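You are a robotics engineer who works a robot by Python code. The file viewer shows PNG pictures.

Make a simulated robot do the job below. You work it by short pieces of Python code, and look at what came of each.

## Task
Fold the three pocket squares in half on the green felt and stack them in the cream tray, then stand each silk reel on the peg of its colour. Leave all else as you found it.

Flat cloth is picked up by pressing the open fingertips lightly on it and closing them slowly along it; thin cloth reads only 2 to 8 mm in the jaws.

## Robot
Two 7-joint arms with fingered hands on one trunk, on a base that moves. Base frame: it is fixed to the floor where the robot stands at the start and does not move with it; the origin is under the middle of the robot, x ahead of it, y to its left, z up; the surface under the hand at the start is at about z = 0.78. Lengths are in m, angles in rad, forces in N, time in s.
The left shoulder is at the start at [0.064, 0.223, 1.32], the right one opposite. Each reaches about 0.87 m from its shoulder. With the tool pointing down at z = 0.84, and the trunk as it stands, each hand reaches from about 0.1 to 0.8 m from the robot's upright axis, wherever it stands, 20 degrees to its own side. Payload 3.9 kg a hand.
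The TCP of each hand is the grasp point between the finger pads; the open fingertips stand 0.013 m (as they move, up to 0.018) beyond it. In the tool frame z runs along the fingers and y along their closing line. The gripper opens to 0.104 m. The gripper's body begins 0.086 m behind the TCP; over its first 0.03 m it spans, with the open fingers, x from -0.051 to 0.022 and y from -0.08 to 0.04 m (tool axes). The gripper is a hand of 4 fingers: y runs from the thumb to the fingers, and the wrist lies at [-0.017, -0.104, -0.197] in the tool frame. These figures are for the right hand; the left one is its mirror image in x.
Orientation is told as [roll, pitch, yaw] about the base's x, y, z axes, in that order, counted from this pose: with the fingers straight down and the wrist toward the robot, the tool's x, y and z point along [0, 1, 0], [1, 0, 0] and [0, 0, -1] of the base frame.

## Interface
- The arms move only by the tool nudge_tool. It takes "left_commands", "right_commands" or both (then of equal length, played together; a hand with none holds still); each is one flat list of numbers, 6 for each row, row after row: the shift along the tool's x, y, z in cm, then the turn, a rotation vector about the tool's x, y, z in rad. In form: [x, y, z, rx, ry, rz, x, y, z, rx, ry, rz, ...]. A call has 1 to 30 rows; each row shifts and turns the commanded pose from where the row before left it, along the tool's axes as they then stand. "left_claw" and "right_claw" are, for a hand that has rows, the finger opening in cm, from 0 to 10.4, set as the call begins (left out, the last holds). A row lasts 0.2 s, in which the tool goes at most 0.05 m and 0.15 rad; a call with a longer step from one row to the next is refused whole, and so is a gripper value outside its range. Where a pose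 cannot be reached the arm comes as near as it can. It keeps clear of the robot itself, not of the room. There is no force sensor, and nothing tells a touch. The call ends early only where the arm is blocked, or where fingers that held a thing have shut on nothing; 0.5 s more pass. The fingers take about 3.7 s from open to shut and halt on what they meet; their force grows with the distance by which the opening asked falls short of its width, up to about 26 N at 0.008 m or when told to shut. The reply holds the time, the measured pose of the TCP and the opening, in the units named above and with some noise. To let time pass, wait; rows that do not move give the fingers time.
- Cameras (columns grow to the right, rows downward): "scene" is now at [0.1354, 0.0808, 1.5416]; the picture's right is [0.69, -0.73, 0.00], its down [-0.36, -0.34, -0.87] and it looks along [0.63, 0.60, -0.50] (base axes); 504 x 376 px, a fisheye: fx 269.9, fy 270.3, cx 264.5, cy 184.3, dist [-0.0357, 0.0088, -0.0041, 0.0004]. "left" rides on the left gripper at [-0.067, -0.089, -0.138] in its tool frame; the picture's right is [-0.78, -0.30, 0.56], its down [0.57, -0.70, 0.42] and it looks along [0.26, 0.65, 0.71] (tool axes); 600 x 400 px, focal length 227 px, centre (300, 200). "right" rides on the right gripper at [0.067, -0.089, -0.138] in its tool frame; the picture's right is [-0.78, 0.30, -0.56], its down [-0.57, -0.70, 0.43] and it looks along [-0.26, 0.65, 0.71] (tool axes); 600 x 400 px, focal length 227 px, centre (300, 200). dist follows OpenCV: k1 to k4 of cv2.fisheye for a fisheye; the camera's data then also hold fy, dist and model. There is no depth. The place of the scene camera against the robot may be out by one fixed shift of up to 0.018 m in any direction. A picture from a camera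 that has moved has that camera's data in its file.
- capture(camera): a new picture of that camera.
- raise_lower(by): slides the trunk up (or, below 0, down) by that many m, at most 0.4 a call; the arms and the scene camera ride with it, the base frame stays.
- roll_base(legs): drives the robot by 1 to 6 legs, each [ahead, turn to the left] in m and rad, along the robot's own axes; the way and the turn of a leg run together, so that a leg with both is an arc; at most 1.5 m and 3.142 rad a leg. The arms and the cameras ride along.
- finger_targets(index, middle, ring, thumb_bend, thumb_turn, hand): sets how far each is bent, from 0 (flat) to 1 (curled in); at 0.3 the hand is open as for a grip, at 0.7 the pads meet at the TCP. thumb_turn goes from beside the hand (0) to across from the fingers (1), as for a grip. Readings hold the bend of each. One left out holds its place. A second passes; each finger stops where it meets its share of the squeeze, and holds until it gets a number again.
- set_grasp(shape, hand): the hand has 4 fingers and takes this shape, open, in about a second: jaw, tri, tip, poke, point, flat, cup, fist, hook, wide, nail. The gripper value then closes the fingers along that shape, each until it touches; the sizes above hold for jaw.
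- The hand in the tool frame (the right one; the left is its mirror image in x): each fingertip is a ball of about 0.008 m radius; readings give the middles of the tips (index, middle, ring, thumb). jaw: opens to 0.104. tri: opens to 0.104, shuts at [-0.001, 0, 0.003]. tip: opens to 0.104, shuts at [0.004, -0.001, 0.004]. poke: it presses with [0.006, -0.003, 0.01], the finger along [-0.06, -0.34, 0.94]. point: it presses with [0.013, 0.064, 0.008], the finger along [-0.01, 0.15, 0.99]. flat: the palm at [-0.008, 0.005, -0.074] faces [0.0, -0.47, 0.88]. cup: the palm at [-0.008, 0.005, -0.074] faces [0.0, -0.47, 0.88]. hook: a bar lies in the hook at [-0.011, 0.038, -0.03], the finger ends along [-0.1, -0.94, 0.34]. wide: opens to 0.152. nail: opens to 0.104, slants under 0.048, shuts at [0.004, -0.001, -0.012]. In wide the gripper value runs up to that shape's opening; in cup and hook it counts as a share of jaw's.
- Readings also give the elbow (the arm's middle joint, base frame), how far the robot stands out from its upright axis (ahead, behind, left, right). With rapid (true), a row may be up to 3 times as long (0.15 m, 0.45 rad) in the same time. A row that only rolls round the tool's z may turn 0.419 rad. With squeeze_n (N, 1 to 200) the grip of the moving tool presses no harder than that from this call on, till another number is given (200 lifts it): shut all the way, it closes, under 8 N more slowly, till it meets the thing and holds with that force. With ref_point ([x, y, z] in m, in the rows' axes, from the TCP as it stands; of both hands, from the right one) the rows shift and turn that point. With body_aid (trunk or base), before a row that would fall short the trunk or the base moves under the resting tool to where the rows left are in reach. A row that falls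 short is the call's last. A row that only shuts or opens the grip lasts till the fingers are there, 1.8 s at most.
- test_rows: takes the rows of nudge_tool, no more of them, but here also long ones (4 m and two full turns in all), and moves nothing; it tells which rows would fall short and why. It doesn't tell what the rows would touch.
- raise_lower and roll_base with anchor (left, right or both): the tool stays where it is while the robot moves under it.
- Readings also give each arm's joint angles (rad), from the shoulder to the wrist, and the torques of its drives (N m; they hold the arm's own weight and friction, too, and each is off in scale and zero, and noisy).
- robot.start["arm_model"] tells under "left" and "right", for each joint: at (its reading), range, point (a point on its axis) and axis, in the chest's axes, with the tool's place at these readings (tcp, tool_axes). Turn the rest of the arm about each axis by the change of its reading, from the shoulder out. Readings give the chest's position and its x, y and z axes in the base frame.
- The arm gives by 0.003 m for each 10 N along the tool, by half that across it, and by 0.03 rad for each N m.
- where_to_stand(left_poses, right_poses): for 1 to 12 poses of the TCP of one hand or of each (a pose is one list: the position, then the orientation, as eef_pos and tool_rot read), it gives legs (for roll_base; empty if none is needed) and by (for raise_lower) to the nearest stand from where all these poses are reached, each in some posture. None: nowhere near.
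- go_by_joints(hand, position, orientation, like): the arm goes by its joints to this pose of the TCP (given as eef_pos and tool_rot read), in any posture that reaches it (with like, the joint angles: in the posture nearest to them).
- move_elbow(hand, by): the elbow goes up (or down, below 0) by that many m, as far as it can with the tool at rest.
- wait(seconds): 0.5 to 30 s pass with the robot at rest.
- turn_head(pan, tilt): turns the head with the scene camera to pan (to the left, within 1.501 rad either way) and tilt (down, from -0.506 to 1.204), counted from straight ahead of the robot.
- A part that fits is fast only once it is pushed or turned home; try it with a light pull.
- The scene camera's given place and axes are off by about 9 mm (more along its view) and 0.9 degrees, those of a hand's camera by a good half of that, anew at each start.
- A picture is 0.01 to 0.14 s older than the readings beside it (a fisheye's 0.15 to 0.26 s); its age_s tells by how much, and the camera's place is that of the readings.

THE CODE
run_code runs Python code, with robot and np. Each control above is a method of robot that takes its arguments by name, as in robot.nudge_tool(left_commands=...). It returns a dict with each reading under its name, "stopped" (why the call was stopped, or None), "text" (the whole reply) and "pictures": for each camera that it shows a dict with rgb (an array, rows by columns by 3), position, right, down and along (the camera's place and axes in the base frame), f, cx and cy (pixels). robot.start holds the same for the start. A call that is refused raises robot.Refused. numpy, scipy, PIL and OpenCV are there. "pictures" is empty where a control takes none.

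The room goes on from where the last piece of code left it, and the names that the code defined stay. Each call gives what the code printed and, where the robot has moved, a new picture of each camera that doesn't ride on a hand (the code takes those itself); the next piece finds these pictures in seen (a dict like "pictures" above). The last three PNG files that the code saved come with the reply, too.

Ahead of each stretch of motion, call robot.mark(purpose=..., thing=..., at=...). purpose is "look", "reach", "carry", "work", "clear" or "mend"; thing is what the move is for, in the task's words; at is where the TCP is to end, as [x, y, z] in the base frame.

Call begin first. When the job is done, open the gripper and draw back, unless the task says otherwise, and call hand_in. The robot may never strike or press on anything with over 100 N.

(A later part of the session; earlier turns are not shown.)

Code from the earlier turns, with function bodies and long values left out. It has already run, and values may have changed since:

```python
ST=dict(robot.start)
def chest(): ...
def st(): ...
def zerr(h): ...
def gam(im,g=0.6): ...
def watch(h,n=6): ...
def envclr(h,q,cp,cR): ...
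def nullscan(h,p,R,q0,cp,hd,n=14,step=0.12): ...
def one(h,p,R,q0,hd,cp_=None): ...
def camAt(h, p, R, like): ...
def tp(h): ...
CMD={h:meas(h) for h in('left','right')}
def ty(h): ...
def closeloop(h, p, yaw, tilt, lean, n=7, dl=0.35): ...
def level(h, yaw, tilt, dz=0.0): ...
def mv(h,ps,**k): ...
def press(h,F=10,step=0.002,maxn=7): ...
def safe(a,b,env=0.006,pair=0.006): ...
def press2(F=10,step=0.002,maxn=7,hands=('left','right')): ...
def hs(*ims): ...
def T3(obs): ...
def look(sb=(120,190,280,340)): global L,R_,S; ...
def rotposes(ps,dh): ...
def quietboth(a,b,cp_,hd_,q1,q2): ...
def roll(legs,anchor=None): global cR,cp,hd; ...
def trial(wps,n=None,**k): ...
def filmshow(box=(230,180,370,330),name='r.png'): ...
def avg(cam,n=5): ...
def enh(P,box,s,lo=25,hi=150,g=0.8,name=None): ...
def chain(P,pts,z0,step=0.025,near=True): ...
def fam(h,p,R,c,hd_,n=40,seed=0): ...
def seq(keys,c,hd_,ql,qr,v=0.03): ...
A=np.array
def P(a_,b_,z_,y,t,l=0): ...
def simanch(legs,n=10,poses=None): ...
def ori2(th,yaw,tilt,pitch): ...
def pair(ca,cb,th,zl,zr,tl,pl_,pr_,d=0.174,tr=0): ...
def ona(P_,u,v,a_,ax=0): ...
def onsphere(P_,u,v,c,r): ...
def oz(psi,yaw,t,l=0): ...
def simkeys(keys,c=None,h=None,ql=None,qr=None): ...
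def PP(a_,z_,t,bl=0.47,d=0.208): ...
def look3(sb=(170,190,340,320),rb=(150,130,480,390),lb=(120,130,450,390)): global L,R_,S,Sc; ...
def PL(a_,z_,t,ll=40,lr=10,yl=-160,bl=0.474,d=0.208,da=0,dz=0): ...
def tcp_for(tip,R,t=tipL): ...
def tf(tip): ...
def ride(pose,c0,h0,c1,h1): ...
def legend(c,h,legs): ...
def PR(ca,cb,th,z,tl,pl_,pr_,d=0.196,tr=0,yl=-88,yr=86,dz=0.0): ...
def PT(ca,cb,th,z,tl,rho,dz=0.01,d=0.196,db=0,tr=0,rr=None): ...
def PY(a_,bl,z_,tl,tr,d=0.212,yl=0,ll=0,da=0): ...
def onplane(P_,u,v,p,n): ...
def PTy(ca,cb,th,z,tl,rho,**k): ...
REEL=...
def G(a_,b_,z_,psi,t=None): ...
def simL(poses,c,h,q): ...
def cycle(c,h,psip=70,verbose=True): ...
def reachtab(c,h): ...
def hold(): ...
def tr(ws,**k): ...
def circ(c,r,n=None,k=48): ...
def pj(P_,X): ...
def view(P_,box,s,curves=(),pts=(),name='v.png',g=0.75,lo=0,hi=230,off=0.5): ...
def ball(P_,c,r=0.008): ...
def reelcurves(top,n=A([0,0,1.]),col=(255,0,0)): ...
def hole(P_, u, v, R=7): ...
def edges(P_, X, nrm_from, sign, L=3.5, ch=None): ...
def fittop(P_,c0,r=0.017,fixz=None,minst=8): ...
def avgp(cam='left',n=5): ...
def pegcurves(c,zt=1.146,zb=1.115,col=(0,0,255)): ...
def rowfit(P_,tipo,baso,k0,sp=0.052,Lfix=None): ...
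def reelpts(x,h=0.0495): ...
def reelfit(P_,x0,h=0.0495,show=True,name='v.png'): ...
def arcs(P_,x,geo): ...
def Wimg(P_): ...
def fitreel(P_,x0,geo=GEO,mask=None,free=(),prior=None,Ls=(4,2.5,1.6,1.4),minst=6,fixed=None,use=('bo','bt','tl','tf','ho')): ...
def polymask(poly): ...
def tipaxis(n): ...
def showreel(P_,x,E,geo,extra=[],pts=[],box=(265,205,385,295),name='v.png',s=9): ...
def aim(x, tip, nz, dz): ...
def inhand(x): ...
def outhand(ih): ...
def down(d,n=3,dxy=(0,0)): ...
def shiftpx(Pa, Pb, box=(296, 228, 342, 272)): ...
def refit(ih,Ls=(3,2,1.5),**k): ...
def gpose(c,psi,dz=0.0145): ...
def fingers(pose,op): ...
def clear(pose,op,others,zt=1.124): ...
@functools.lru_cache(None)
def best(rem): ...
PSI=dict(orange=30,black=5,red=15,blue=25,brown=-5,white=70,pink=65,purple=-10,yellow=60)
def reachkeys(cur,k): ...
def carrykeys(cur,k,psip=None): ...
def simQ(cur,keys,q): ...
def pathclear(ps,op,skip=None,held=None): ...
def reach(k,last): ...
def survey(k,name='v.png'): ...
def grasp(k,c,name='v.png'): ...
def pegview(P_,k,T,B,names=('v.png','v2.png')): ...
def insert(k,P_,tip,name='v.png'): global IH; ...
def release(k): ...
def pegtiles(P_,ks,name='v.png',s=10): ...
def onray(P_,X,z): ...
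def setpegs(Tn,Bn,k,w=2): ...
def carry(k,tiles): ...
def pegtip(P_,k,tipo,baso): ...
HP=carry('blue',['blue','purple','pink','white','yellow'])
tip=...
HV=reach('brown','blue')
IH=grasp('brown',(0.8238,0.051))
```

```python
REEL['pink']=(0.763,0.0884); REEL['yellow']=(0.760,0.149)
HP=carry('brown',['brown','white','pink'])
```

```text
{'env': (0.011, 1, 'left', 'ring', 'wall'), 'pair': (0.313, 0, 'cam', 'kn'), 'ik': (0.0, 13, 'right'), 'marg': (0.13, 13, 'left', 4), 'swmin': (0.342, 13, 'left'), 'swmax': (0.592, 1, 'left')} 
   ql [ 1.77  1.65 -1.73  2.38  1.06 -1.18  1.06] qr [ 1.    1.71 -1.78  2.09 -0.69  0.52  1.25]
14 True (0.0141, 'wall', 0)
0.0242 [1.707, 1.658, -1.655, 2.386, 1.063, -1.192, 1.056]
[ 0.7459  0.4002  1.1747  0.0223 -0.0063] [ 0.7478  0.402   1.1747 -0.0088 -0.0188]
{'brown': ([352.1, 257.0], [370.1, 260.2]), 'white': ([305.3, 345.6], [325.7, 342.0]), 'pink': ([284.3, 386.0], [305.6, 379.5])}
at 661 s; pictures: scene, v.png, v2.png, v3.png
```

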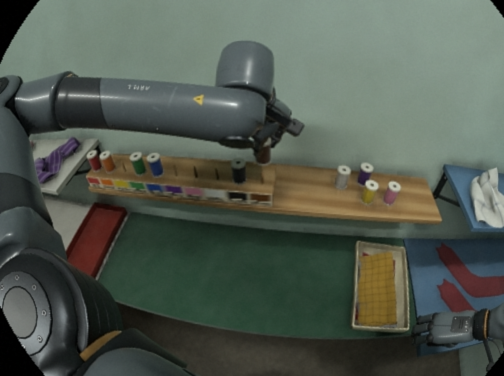

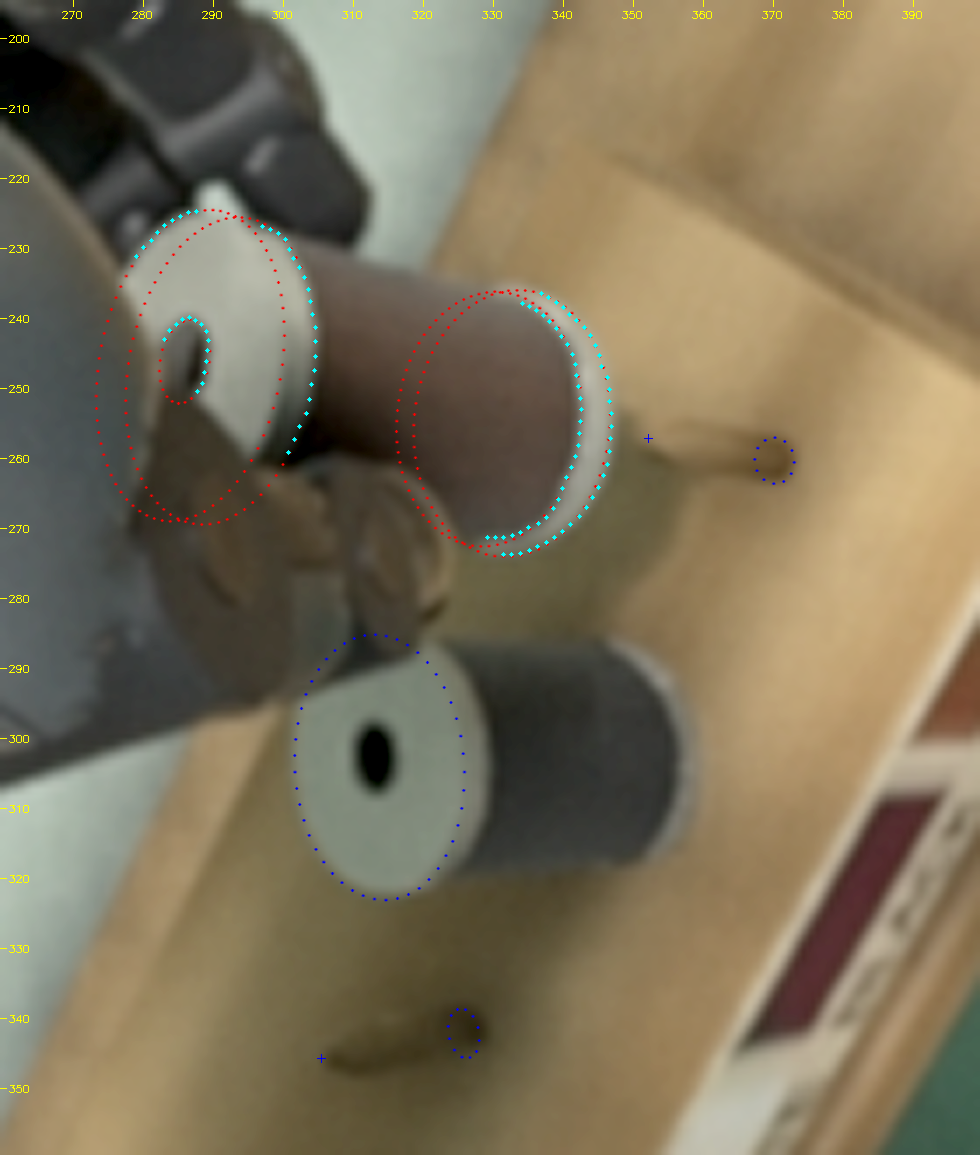

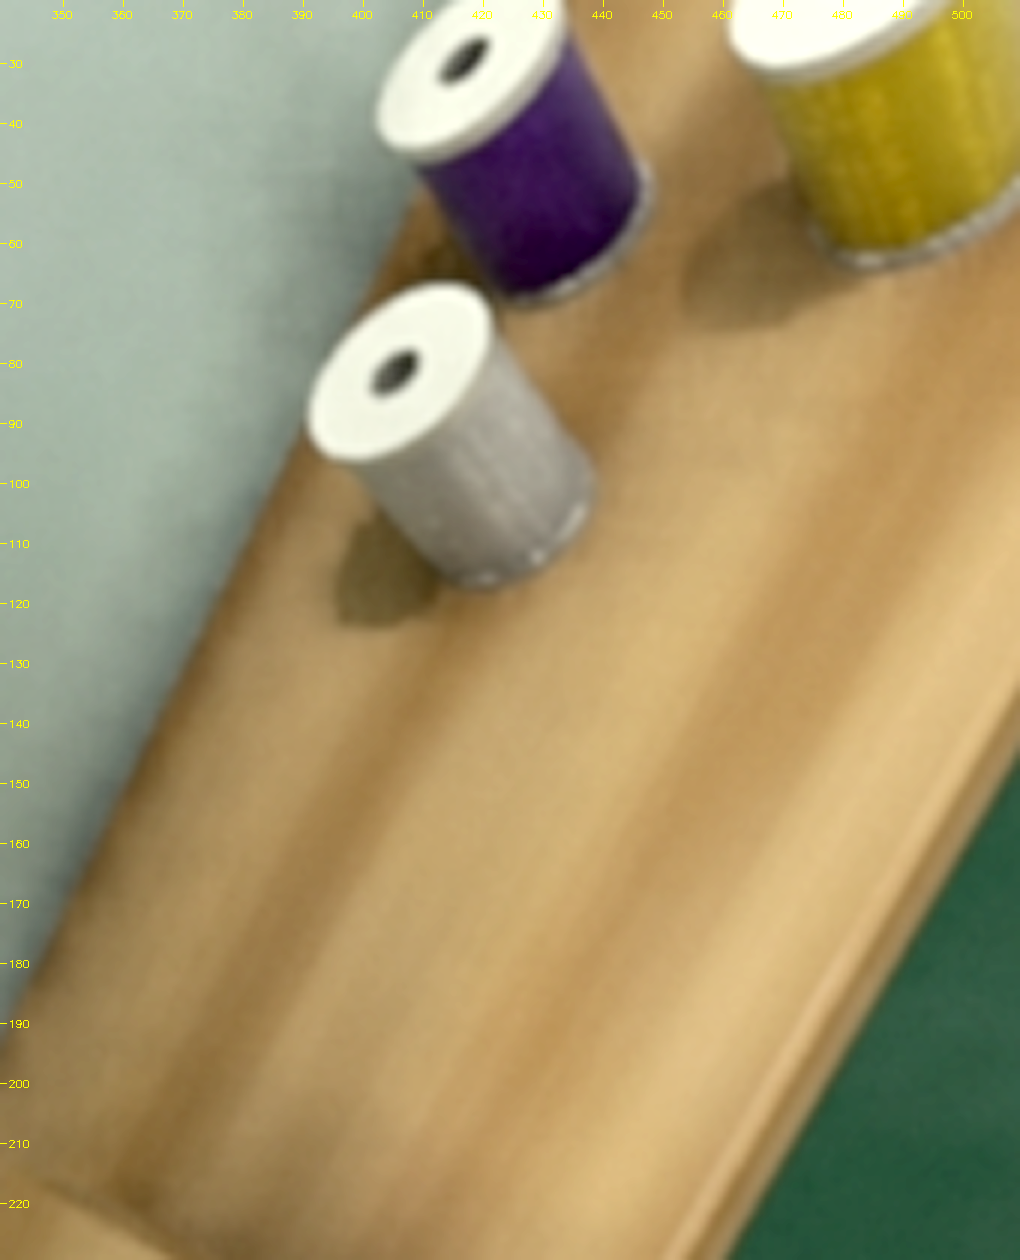

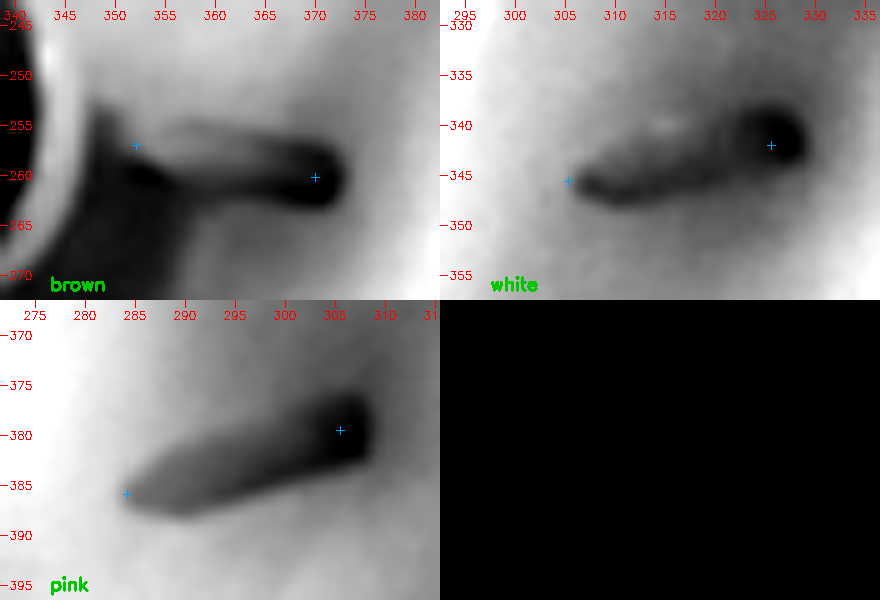

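```python
tip=pegtip(HP,'brown',{'brown':(352.1,256.8),'white':(305.8,345.3),'pink':(284.5,385.9)},{'brown':(370.1,260.0),'white':(326.3,341.3),'pink':(306.1,379.2)})
HI=insert('brown',HP,tip)
```

```text
row [0.7478 0.4002 1.1438 0.0041 0.     0.0091 0.031 ] 0.34 prior [0.7479 0.4005 1.1435] tip [0.7478 0.4002 1.1438]
in: [[0.1, 0.0], [0.0, 0.1]] [ 0.7469  0.4003  1.1319  0.0048 -0.0147] tip [0.7471 0.3997 1.1438] zerr 0.0024 [ 3.1 -1.2 -0.6] 0.0242
down: [[-0.2, 0.1], [-0.4, -0.2]] [ 0.7476  0.3997  1.1146  0.0007 -0.0121] zerr 0.0033 [ 3.9 -1.9  0.3]
at 664 s; pictures: scene, v.png
```

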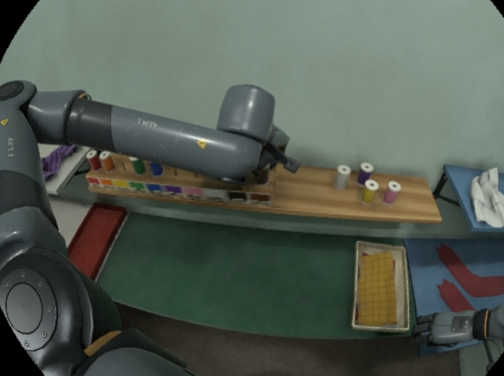

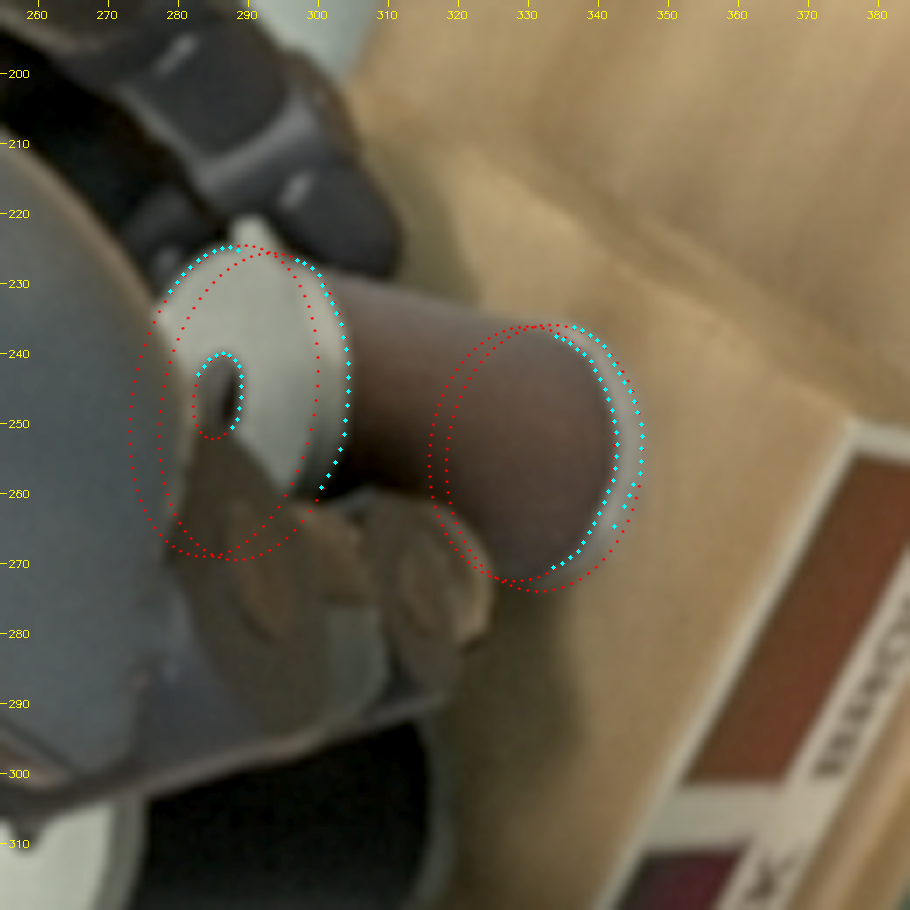

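```python
REEL['white']=(0.8035,0.2128); REEL['purple']=(0.8232,0.152)
def clear(pose,op,others,zt=1.124):
    w=(9,'')
    for c,r in fingers(pose,op):
        for k,xy in others.items():
            d=np.hypot(max(0,np.hypot(*(c[:2]-A(xy)))-0.016),max(0,c[2]-zt))-r; w=min(w,(round(float(d),4),k))
        w=min(w,(round(float(0.864-c[0]-r),4),'wall'))
        if zt<1.13: w=min(w,(round(float(np.linalg.norm(np.maximum(0,np.maximum(A([0.712,0.371,1.07])-c,c-A([0.84,0.9,1.115]))))-r),4),'rack'))
    return w
rem=['white','pink','purple','yellow']
for k in rem:
    for ex in [None]+[j for j in rem if j!=k]:
        oth={j:REEL[j] for j in rem if j not in(k,ex)}
        r=[(clear(gpose([*REEL[k],1.124],psi),0.048,oth),psi) for psi in range(-35,85,5)]; print(k,'without',ex,sorted(r)[::-1][:3])
```

```text
white without None [((0.0097, 'yellow'), -35), ((0.0084, 'yellow'), -30), ((0.006, 'yellow'), -25)]
white without pink [((0.0097, 'yellow'), -35), ((0.0084, 'yellow'), -30), ((0.006, 'yellow'), -25)]
white without purple [((0.0197, 'wall'), 25), ((0.019, 'yellow'), 20), ((0.0184, 'wall'), 30)]
white without yellow [((0.0169, 'purple'), -35), ((0.014, 'purple'), -30), ((0.0113, 'purple'), -25)]
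pink without None [((0.0372, 'yellow'), 80), ((0.0346, 'yellow'), 75), ((0.032, 'yellow'), 70)]
pink without white [((0.0372, 'yellow'), 80), ((0.0346, 'yellow'), 75), ((0.032, 'yellow'), 70)]
pink without purple [((0.0372, 'yellow'), 80), ((0.0346, 'yellow'), 75), ((0.032, 'yellow'), 70)]
pink without yellow [((0.0589, 'wall'), 30), ((0.0578, 'wall'), 35), ((0.0571, 'purple'), 25)]
purple without None [((0.0114, 'white'), -30), ((0.0079, 'white'), -25), ((0.0078, 'wall'), -35)]
purple without white [((0.0146, 'wall'), -10), ((0.0135, 'pink'), -15), ((0.0129, 'pink'), -25)]
purple without pink [((0.0114, 'white'), -30), ((0.0079, 'white'), -25), ((0.0078, 'wall'), -35)]
purple without yellow [((0.0114, 'white'), -30), ((0.0079, 'white'), -25), ((0.0078, 'wall'), -35)]
yellow without None [((0.0064, 'pink'), 55), ((0.0058, 'pink'), -35), ((0.0051, 'purple'), 60)]
yellow without white [((0.0064, 'pink'), 55), ((0.0058, 'pink'), -35), ((0.0051, 'purple'), 60)]
yellow without pink [((0.0339, 'white'), 10), ((0.032, 'purple'), 15), ((0.0306, 'white'), 5)]
yellow without purple [((0.0267, 'pink'), 80), ((0.0226, 'pink'), 75), ((0.0185, 'pink'), 70)]
at 664 s; pictures: none, as the robot has not moved
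```

```python
PSI.update(pink=66,yellow=15,white=-26,purple=-8); order=['pink','yellow','white','purple']
cp,cR=chest(); q=A(ST['left_joint angles']); cur=CMD['left']
for k in order:
    g=gpose([*REEL[k],1.124],PSI[k]); q,t=simQ(cur,reachkeys(cur,k)+[g],q); print(k,q.round(2),t)
    ks=carrykeys(g,k); cur=(ks[-1][0]-A([0,0,0.06]),ks[-1][1]); q,t=simQ(g,ks+[cur],q); print('     ',q.round(2),t)
release('brown'); HV=reach('pink','brown'); print(ST['left_joint angles'])
```

```text
pink [ 1.7   0.51 -1.72  1.53  1.05 -1.25  1.37] n13 err0.0000 marg j4 0.12 j6max -1.13 dq 0.15
      [ 1.57  2.09 -1.85  2.42  0.91 -0.84  0.78] n17 err0.0000 marg j4 0.09 j6max -0.84 dq 0.15
yellow [ 1.61  0.96 -1.7   1.87  1.09 -0.65  0.49] n15 err0.0000 marg j4 0.08 j6max -0.65 dq 0.14
      [ 1.53  2.36 -1.86  2.11  1.47 -0.61 -0.05] n21 err0.0000 marg j4 0.13 j6max -0.61 dq 0.13
white [ 1.42  1.02 -1.37  1.54  2.11 -0.88 -1.17] n19 err0.0000 marg j2 0.18 j6max -0.65 dq 0.15
      [ 1.4   1.94 -1.63  2.43  0.88 -0.93  0.94] n19 err0.0000 marg j4 0.07 j6max -0.78 dq 0.15
purple [ 1.46  0.87 -1.42  1.49  1.77 -0.72 -0.63] n16 err0.0000 marg j4 0.07 j6max -0.72 dq 0.19
      [ 1.41  2.2  -1.73  2.38  1.01 -0.72  0.63] n17 err0.0000 marg j4 0.13 j6max -0.72 dq 0.15
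released brown 0.0472
{'env': (0.056, 11, 'left', 'kn', 'wall'), 'pair': (0.235, 11, 'cam', 'palm2'), 'ik': (0.0, 11, 'right'), 'marg': (0.12, 1, 'left', 4), 'swmin': (0.335, 0, 'left'), 'swmax': (0.532, 11, 'left')} 
   ql [ 1.76  0.54 -1.67  1.55  1.12 -1.29  1.32] qr [ 1.    1.71 -1.78  2.09 -0.69  0.52  1.25]
12 True (0.0228, 'pink', 11)
pink [0.7614 0.0874] r 0.0162 free [0.7599 0.0867 1.1258] res 0.1 51 d [-0.0016 -0.001 ]
yellow [0.7577 0.1457] r 0.0163 free [0.7556 0.1436 1.1266] res 0.11 37 d [-0.0023 -0.0033]
numpy/_core/fromnumeric.py:3860: RuntimeWarning: Mean of empty slice.
  return _methods._mean(a, axis=axis, dtype=dtype,
numpy/_core/_methods.py:144: RuntimeWarning: invalid value encountered in scalar divide
  ret = ret.dtype.type(ret / rcount)
purple [0.8788 0.1897] r 0.08542 free [0.8788 0.1897 1.124 ] res nan 0 d [0.0556 0.0377]
white [0.8009 0.2091] r 0.0162 free [0.7988 0.2069 1.1259] res 0.1 72 d [-0.0026 -0.0037]
[1.754, 0.55, -1.651, 1.557, 1.105, -1.306, 1.319]
at 668 s; pictures: scene, v.png
```

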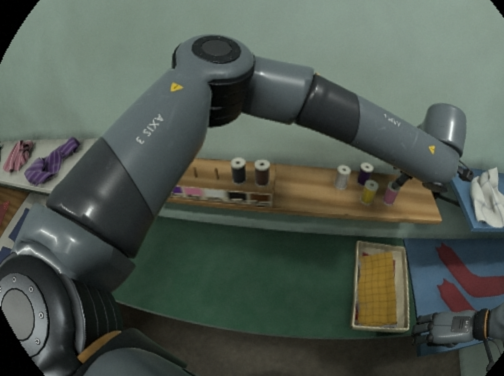

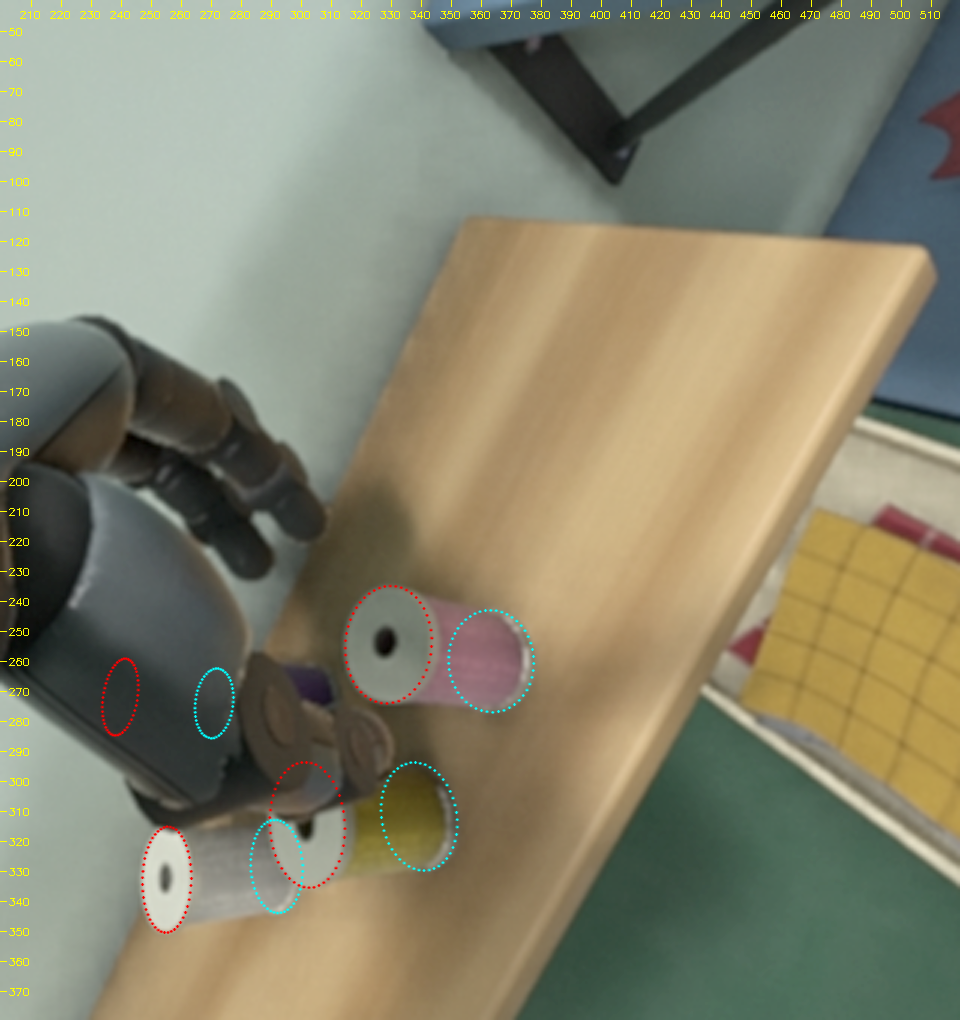

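```python
ZT=1.1247
IH=grasp('pink',(0.7608,0.0871)); print(IH)
```

```text
clear (0.0321, 'yellow')
err [-0.0012  0.0005  0.0029] reel [0.7603 0.0866 1.075  0.0001 0.0001] in tool [-0.0007 -0.0012  0.0056] res 0.1
w 0.0246 [[-0.009, 0.0199, 0.0045], [0.0109, 0.0199, 0.0035], [0.03, -0.007, -0.0582], [-0.0004, -0.0225, 0.0031]]
held [ 0.76    0.0863  1.0754 -0.0004  0.0119] res 0.11 cam-tips [-0.0013 -0.0012 -0.0004] 0.0223
(array([-0.01  , -0.0014,  0.0364]), array([ 0.2828, -0.0022, -0.9592]))
at 671 s; pictures: scene, v.png
```

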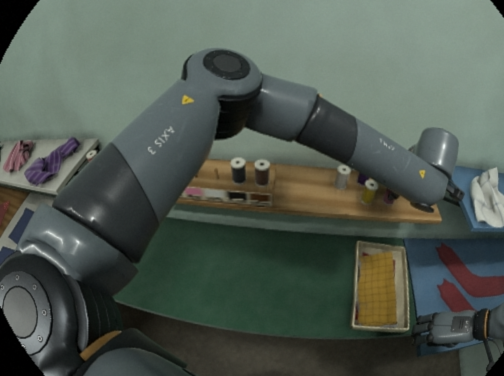

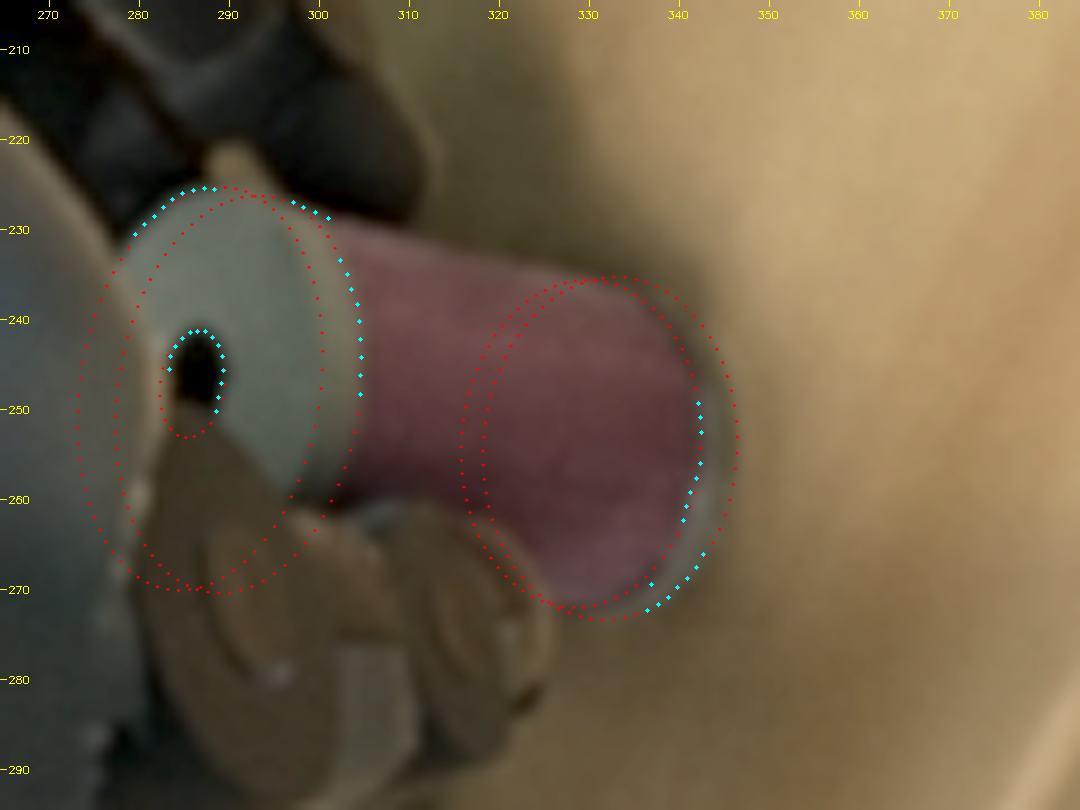

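```python
HP=carry('pink',['pink','white','purple'])
```

```text
{'env': (0.058, 1, 'left', 'kn', 'wall'), 'pair': (0.213, 0, 'cam', 'palm2'), 'ik': (0.0, 15, 'right'), 'marg': (0.09, 12, 'left', 4), 'swmin': (0.331, 13, 'left'), 'swmax': (0.532, 0, 'left')} 
   ql [ 1.68  2.13 -1.73  2.42  1.15 -0.97  0.63] qr [ 1.    1.71 -1.78  2.09 -0.69  0.52  1.25]
16 True (0.0191, 'held-yellow', 0)
0.0244 [1.693, 2.142, -1.744, 2.433, 1.143, -0.976, 0.628]
[ 0.745   0.5575  1.1749 -0.0004 -0.0066] [ 0.7451  0.5567  1.1749 -0.0059  0.0045]
{'white': ([377.1, 207.9], [393.7, 215.2]), 'pink': ([351.7, 257.1], [369.7, 260.2]), 'purple': ([327.9, 302.9], [347.2, 302.5])}
at 675 s; pictures: scene, v.png, v2.png, v3.png
```

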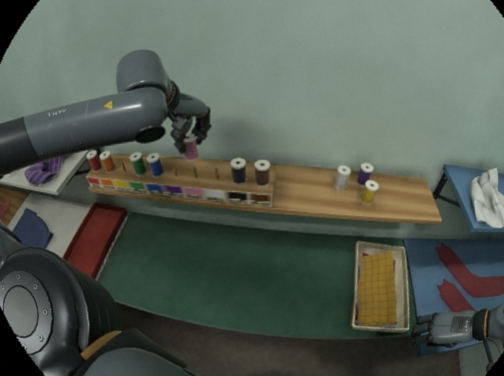

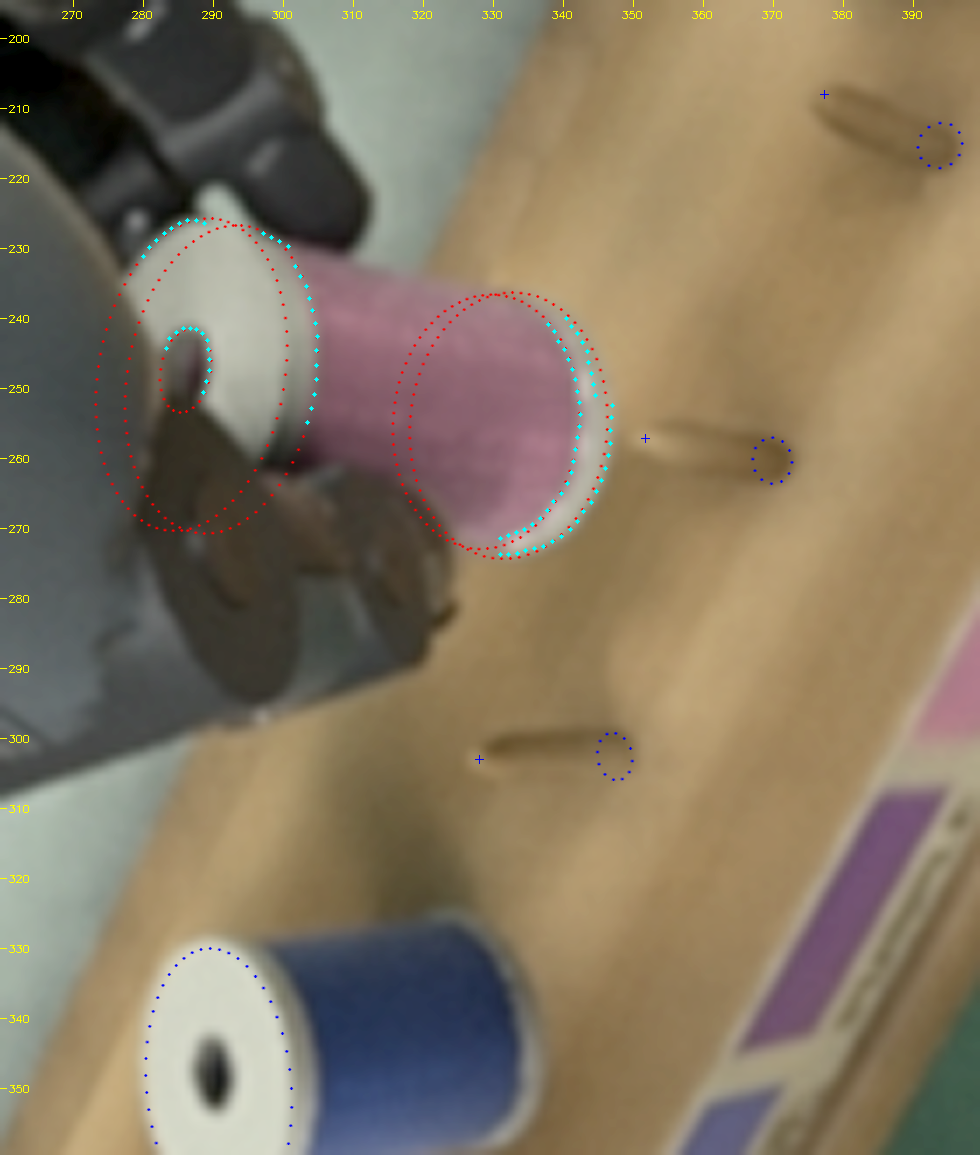

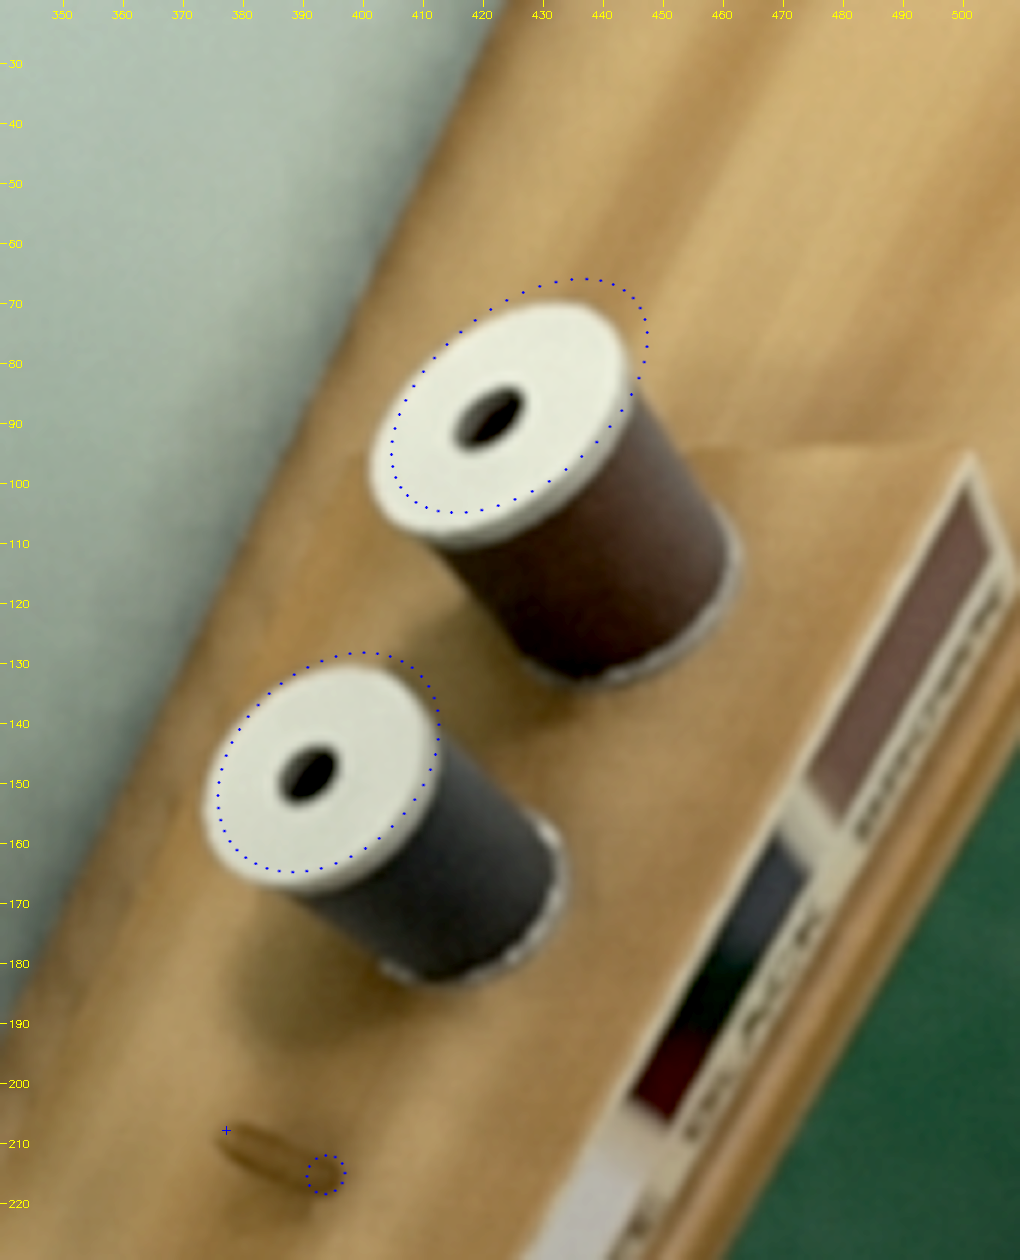

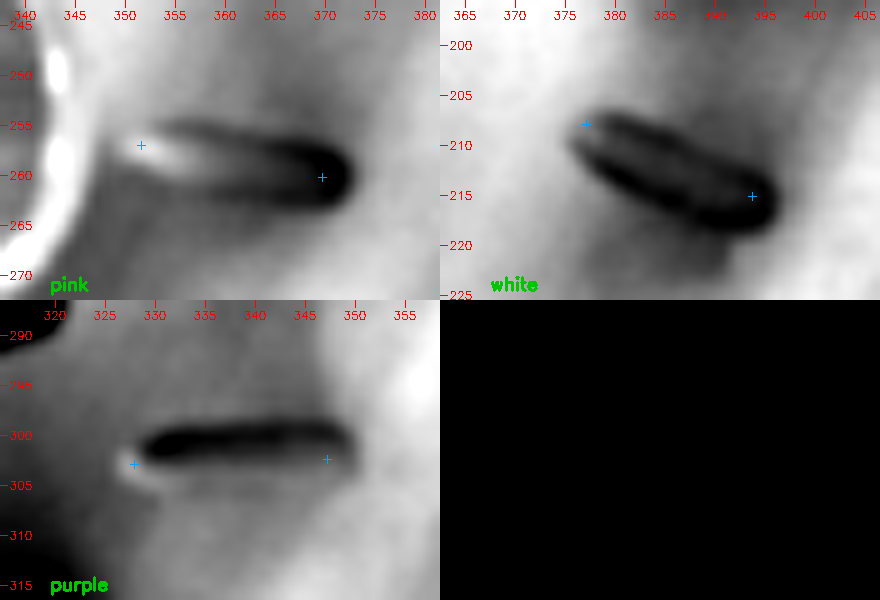

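```python
tip=pegtip(HP,'pink',{'pink':(351.2,257.2),'white':(376.5,208.4),'purple':(327.6,302.9)},{'pink':(369.6,260.3),'white':(393.1,215.6),'purple':(347.3,302.3)})
HI=insert('pink',HP,tip)
```

```text
row [0.7471 0.558  1.1442 0.0009 0.0038 0.0095 0.031 ] 0.29 prior [0.7471 0.5577 1.1437] tip [0.7472 0.5581 1.144 ]
in: [[-0.2, 0.1], [0.1, -0.1]] [ 0.7466  0.5578  1.1315  0.0111 -0.0008] tip [0.7465 0.5576 1.144 ] zerr 0.0022 [ 4.1 -2.  -2.3] 0.0246
down: [[-0.0, -0.1], [-0.4, 0.1]] [ 0.7475  0.5575  1.1143  0.0058 -0.0096] zerr 0.0027 [ 8.5 -3.5 -5.7]
at 678 s; pictures: scene, v.png
```

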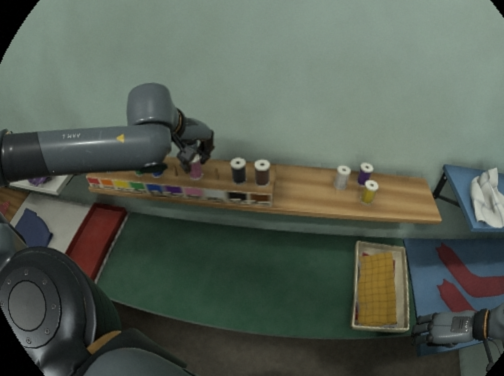

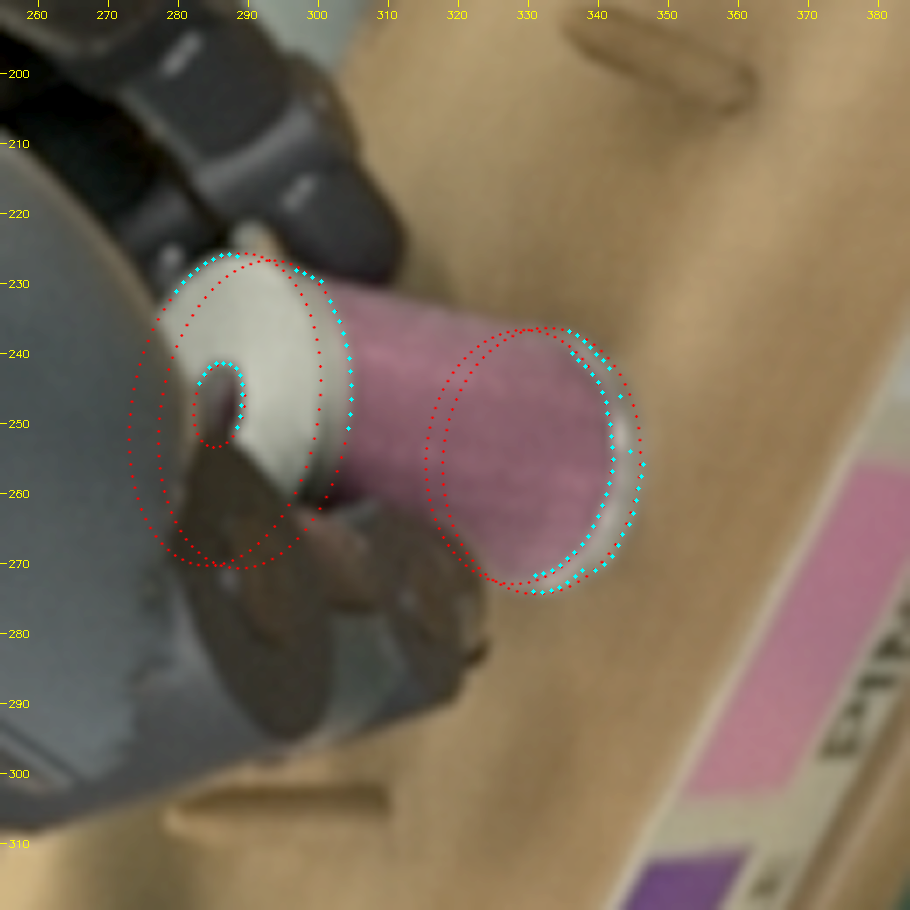

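```python
REEL['yellow']=(0.7595,0.148)
release('pink'); HV=reach('yellow','pink'); print(ST['left_joint angles'])
```

```text
released pink 0.0472
{'env': (0.065, 10, 'left', 'ring', 'wall'), 'pair': (0.301, 13, 'cam', 'kn'), 'ik': (0.0, 13, 'right'), 'marg': (0.09, 0, 'left', 4), 'swmin': (0.329, 0, 'left'), 'swmax': (0.465, 13, 'left')} 
   ql [ 1.68  0.99 -1.66  1.89  1.22 -0.7   0.42] qr [ 1.    1.71 -1.78  2.09 -0.69  0.51  1.25]
14 True (0.0228, 'yellow', 13)
yellow [0.7617 0.147 ] r 0.01633 free [0.7591 0.1482 1.127 ] res 0.1 71 d [ 0.0022 -0.001 ]
purple [0.8181 0.1531] r 0.01927 free [0.7685 0.1673 1.1626] res 0.0 3 d [-0.0051  0.0011]
white [0.8051 0.2104] r 0.01604 free [0.8046 0.2104 1.1245] res 0.11 30 d [ 0.0016 -0.0024]
[1.691, 0.997, -1.663, 1.897, 1.225, -0.702, 0.424]
at 683 s; pictures: scene, v.png
```

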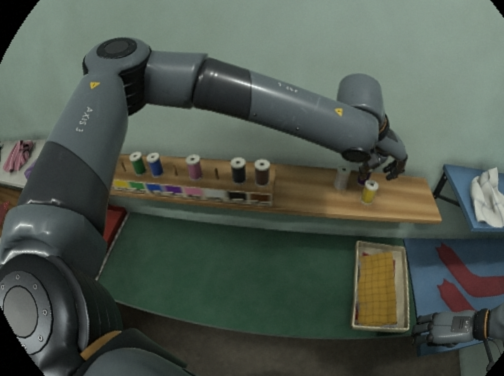

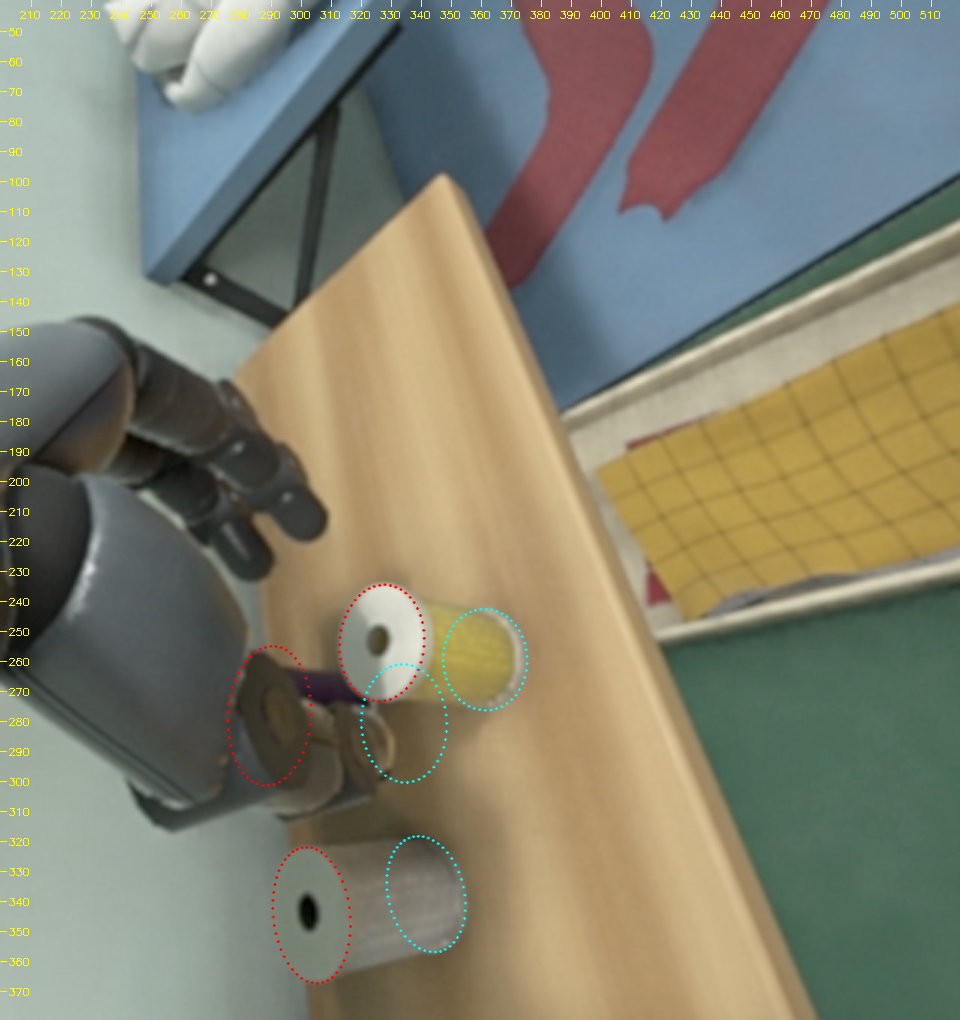

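```python
ZT=1.1247
IH=grasp('yellow',(0.7611,0.1473)); print(IH)
```

```text
clear (0.0322, 'purple')
err [-0.0011  0.001   0.003 ] reel [ 0.7601  0.1484  1.075  -0.0091 -0.0117] in tool [-0.0004 -0.0019  0.0058] res 0.11
w 0.0234 [[-0.0081, 0.0192, 0.0037], [0.0109, 0.0166, 0.0041], [0.0302, -0.0074, -0.0589], [-0.0001, -0.0234, 0.0028]]
held [ 0.7604  0.148   1.0754 -0.0306 -0.0034] res 0.21 cam-tips [ 0.0008 -0.0003  0.0002] 0.0218
(array([-0.009 , -0.0019,  0.0372]), array([ 0.246 , -0.0017, -0.9693]))
at 686 s; pictures: scene, v.png
```

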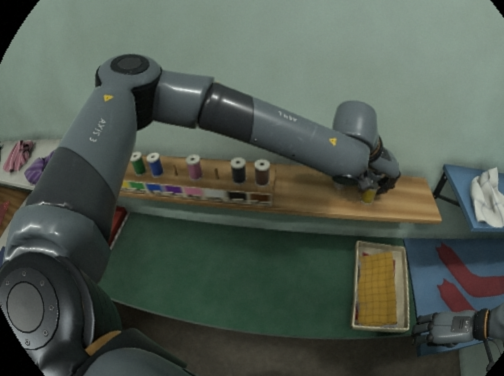

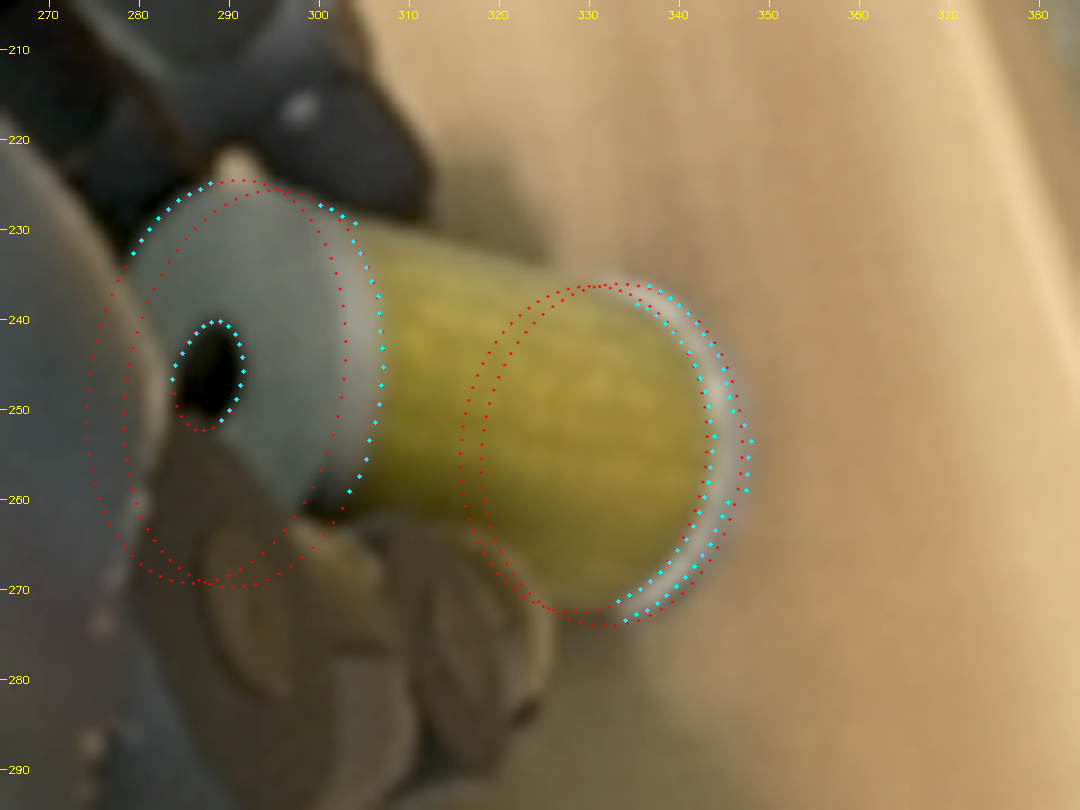

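```python
HP=carry('yellow',['yellow','purple'])
```

```text
{'env': (0.064, 2, 'left', 'ring', 'wall'), 'pair': (0.283, 0, 'cam', 'kn'), 'ik': (0.0, 19, 'right'), 'marg': (0.13, 11, 'left', 4), 'swmin': (0.343, 0, 'right'), 'swmax': (0.467, 0, 'left')} 
   ql [ 1.61  2.4  -1.74  2.09  1.59 -0.8  -0.13] qr [ 1.    1.71 -1.78  2.09 -0.69  0.51  1.25]
20 True (0.0148, 'held-green', 16)
0.0224 [1.672, 2.417, -1.77, 2.096, 1.569, -0.829, -0.129]
[ 0.7421  0.7658  1.1743  0.0138 -0.0227] [ 0.7435  0.7672  1.1743 -0.0184 -0.0251]
{'purple': ([434.4, 99.8], [447.0, 117.2]), 'yellow': ([351.0, 257.4], [369.0, 260.7])}
at 690 s; pictures: scene, v.png, v2.png, v3.png
```

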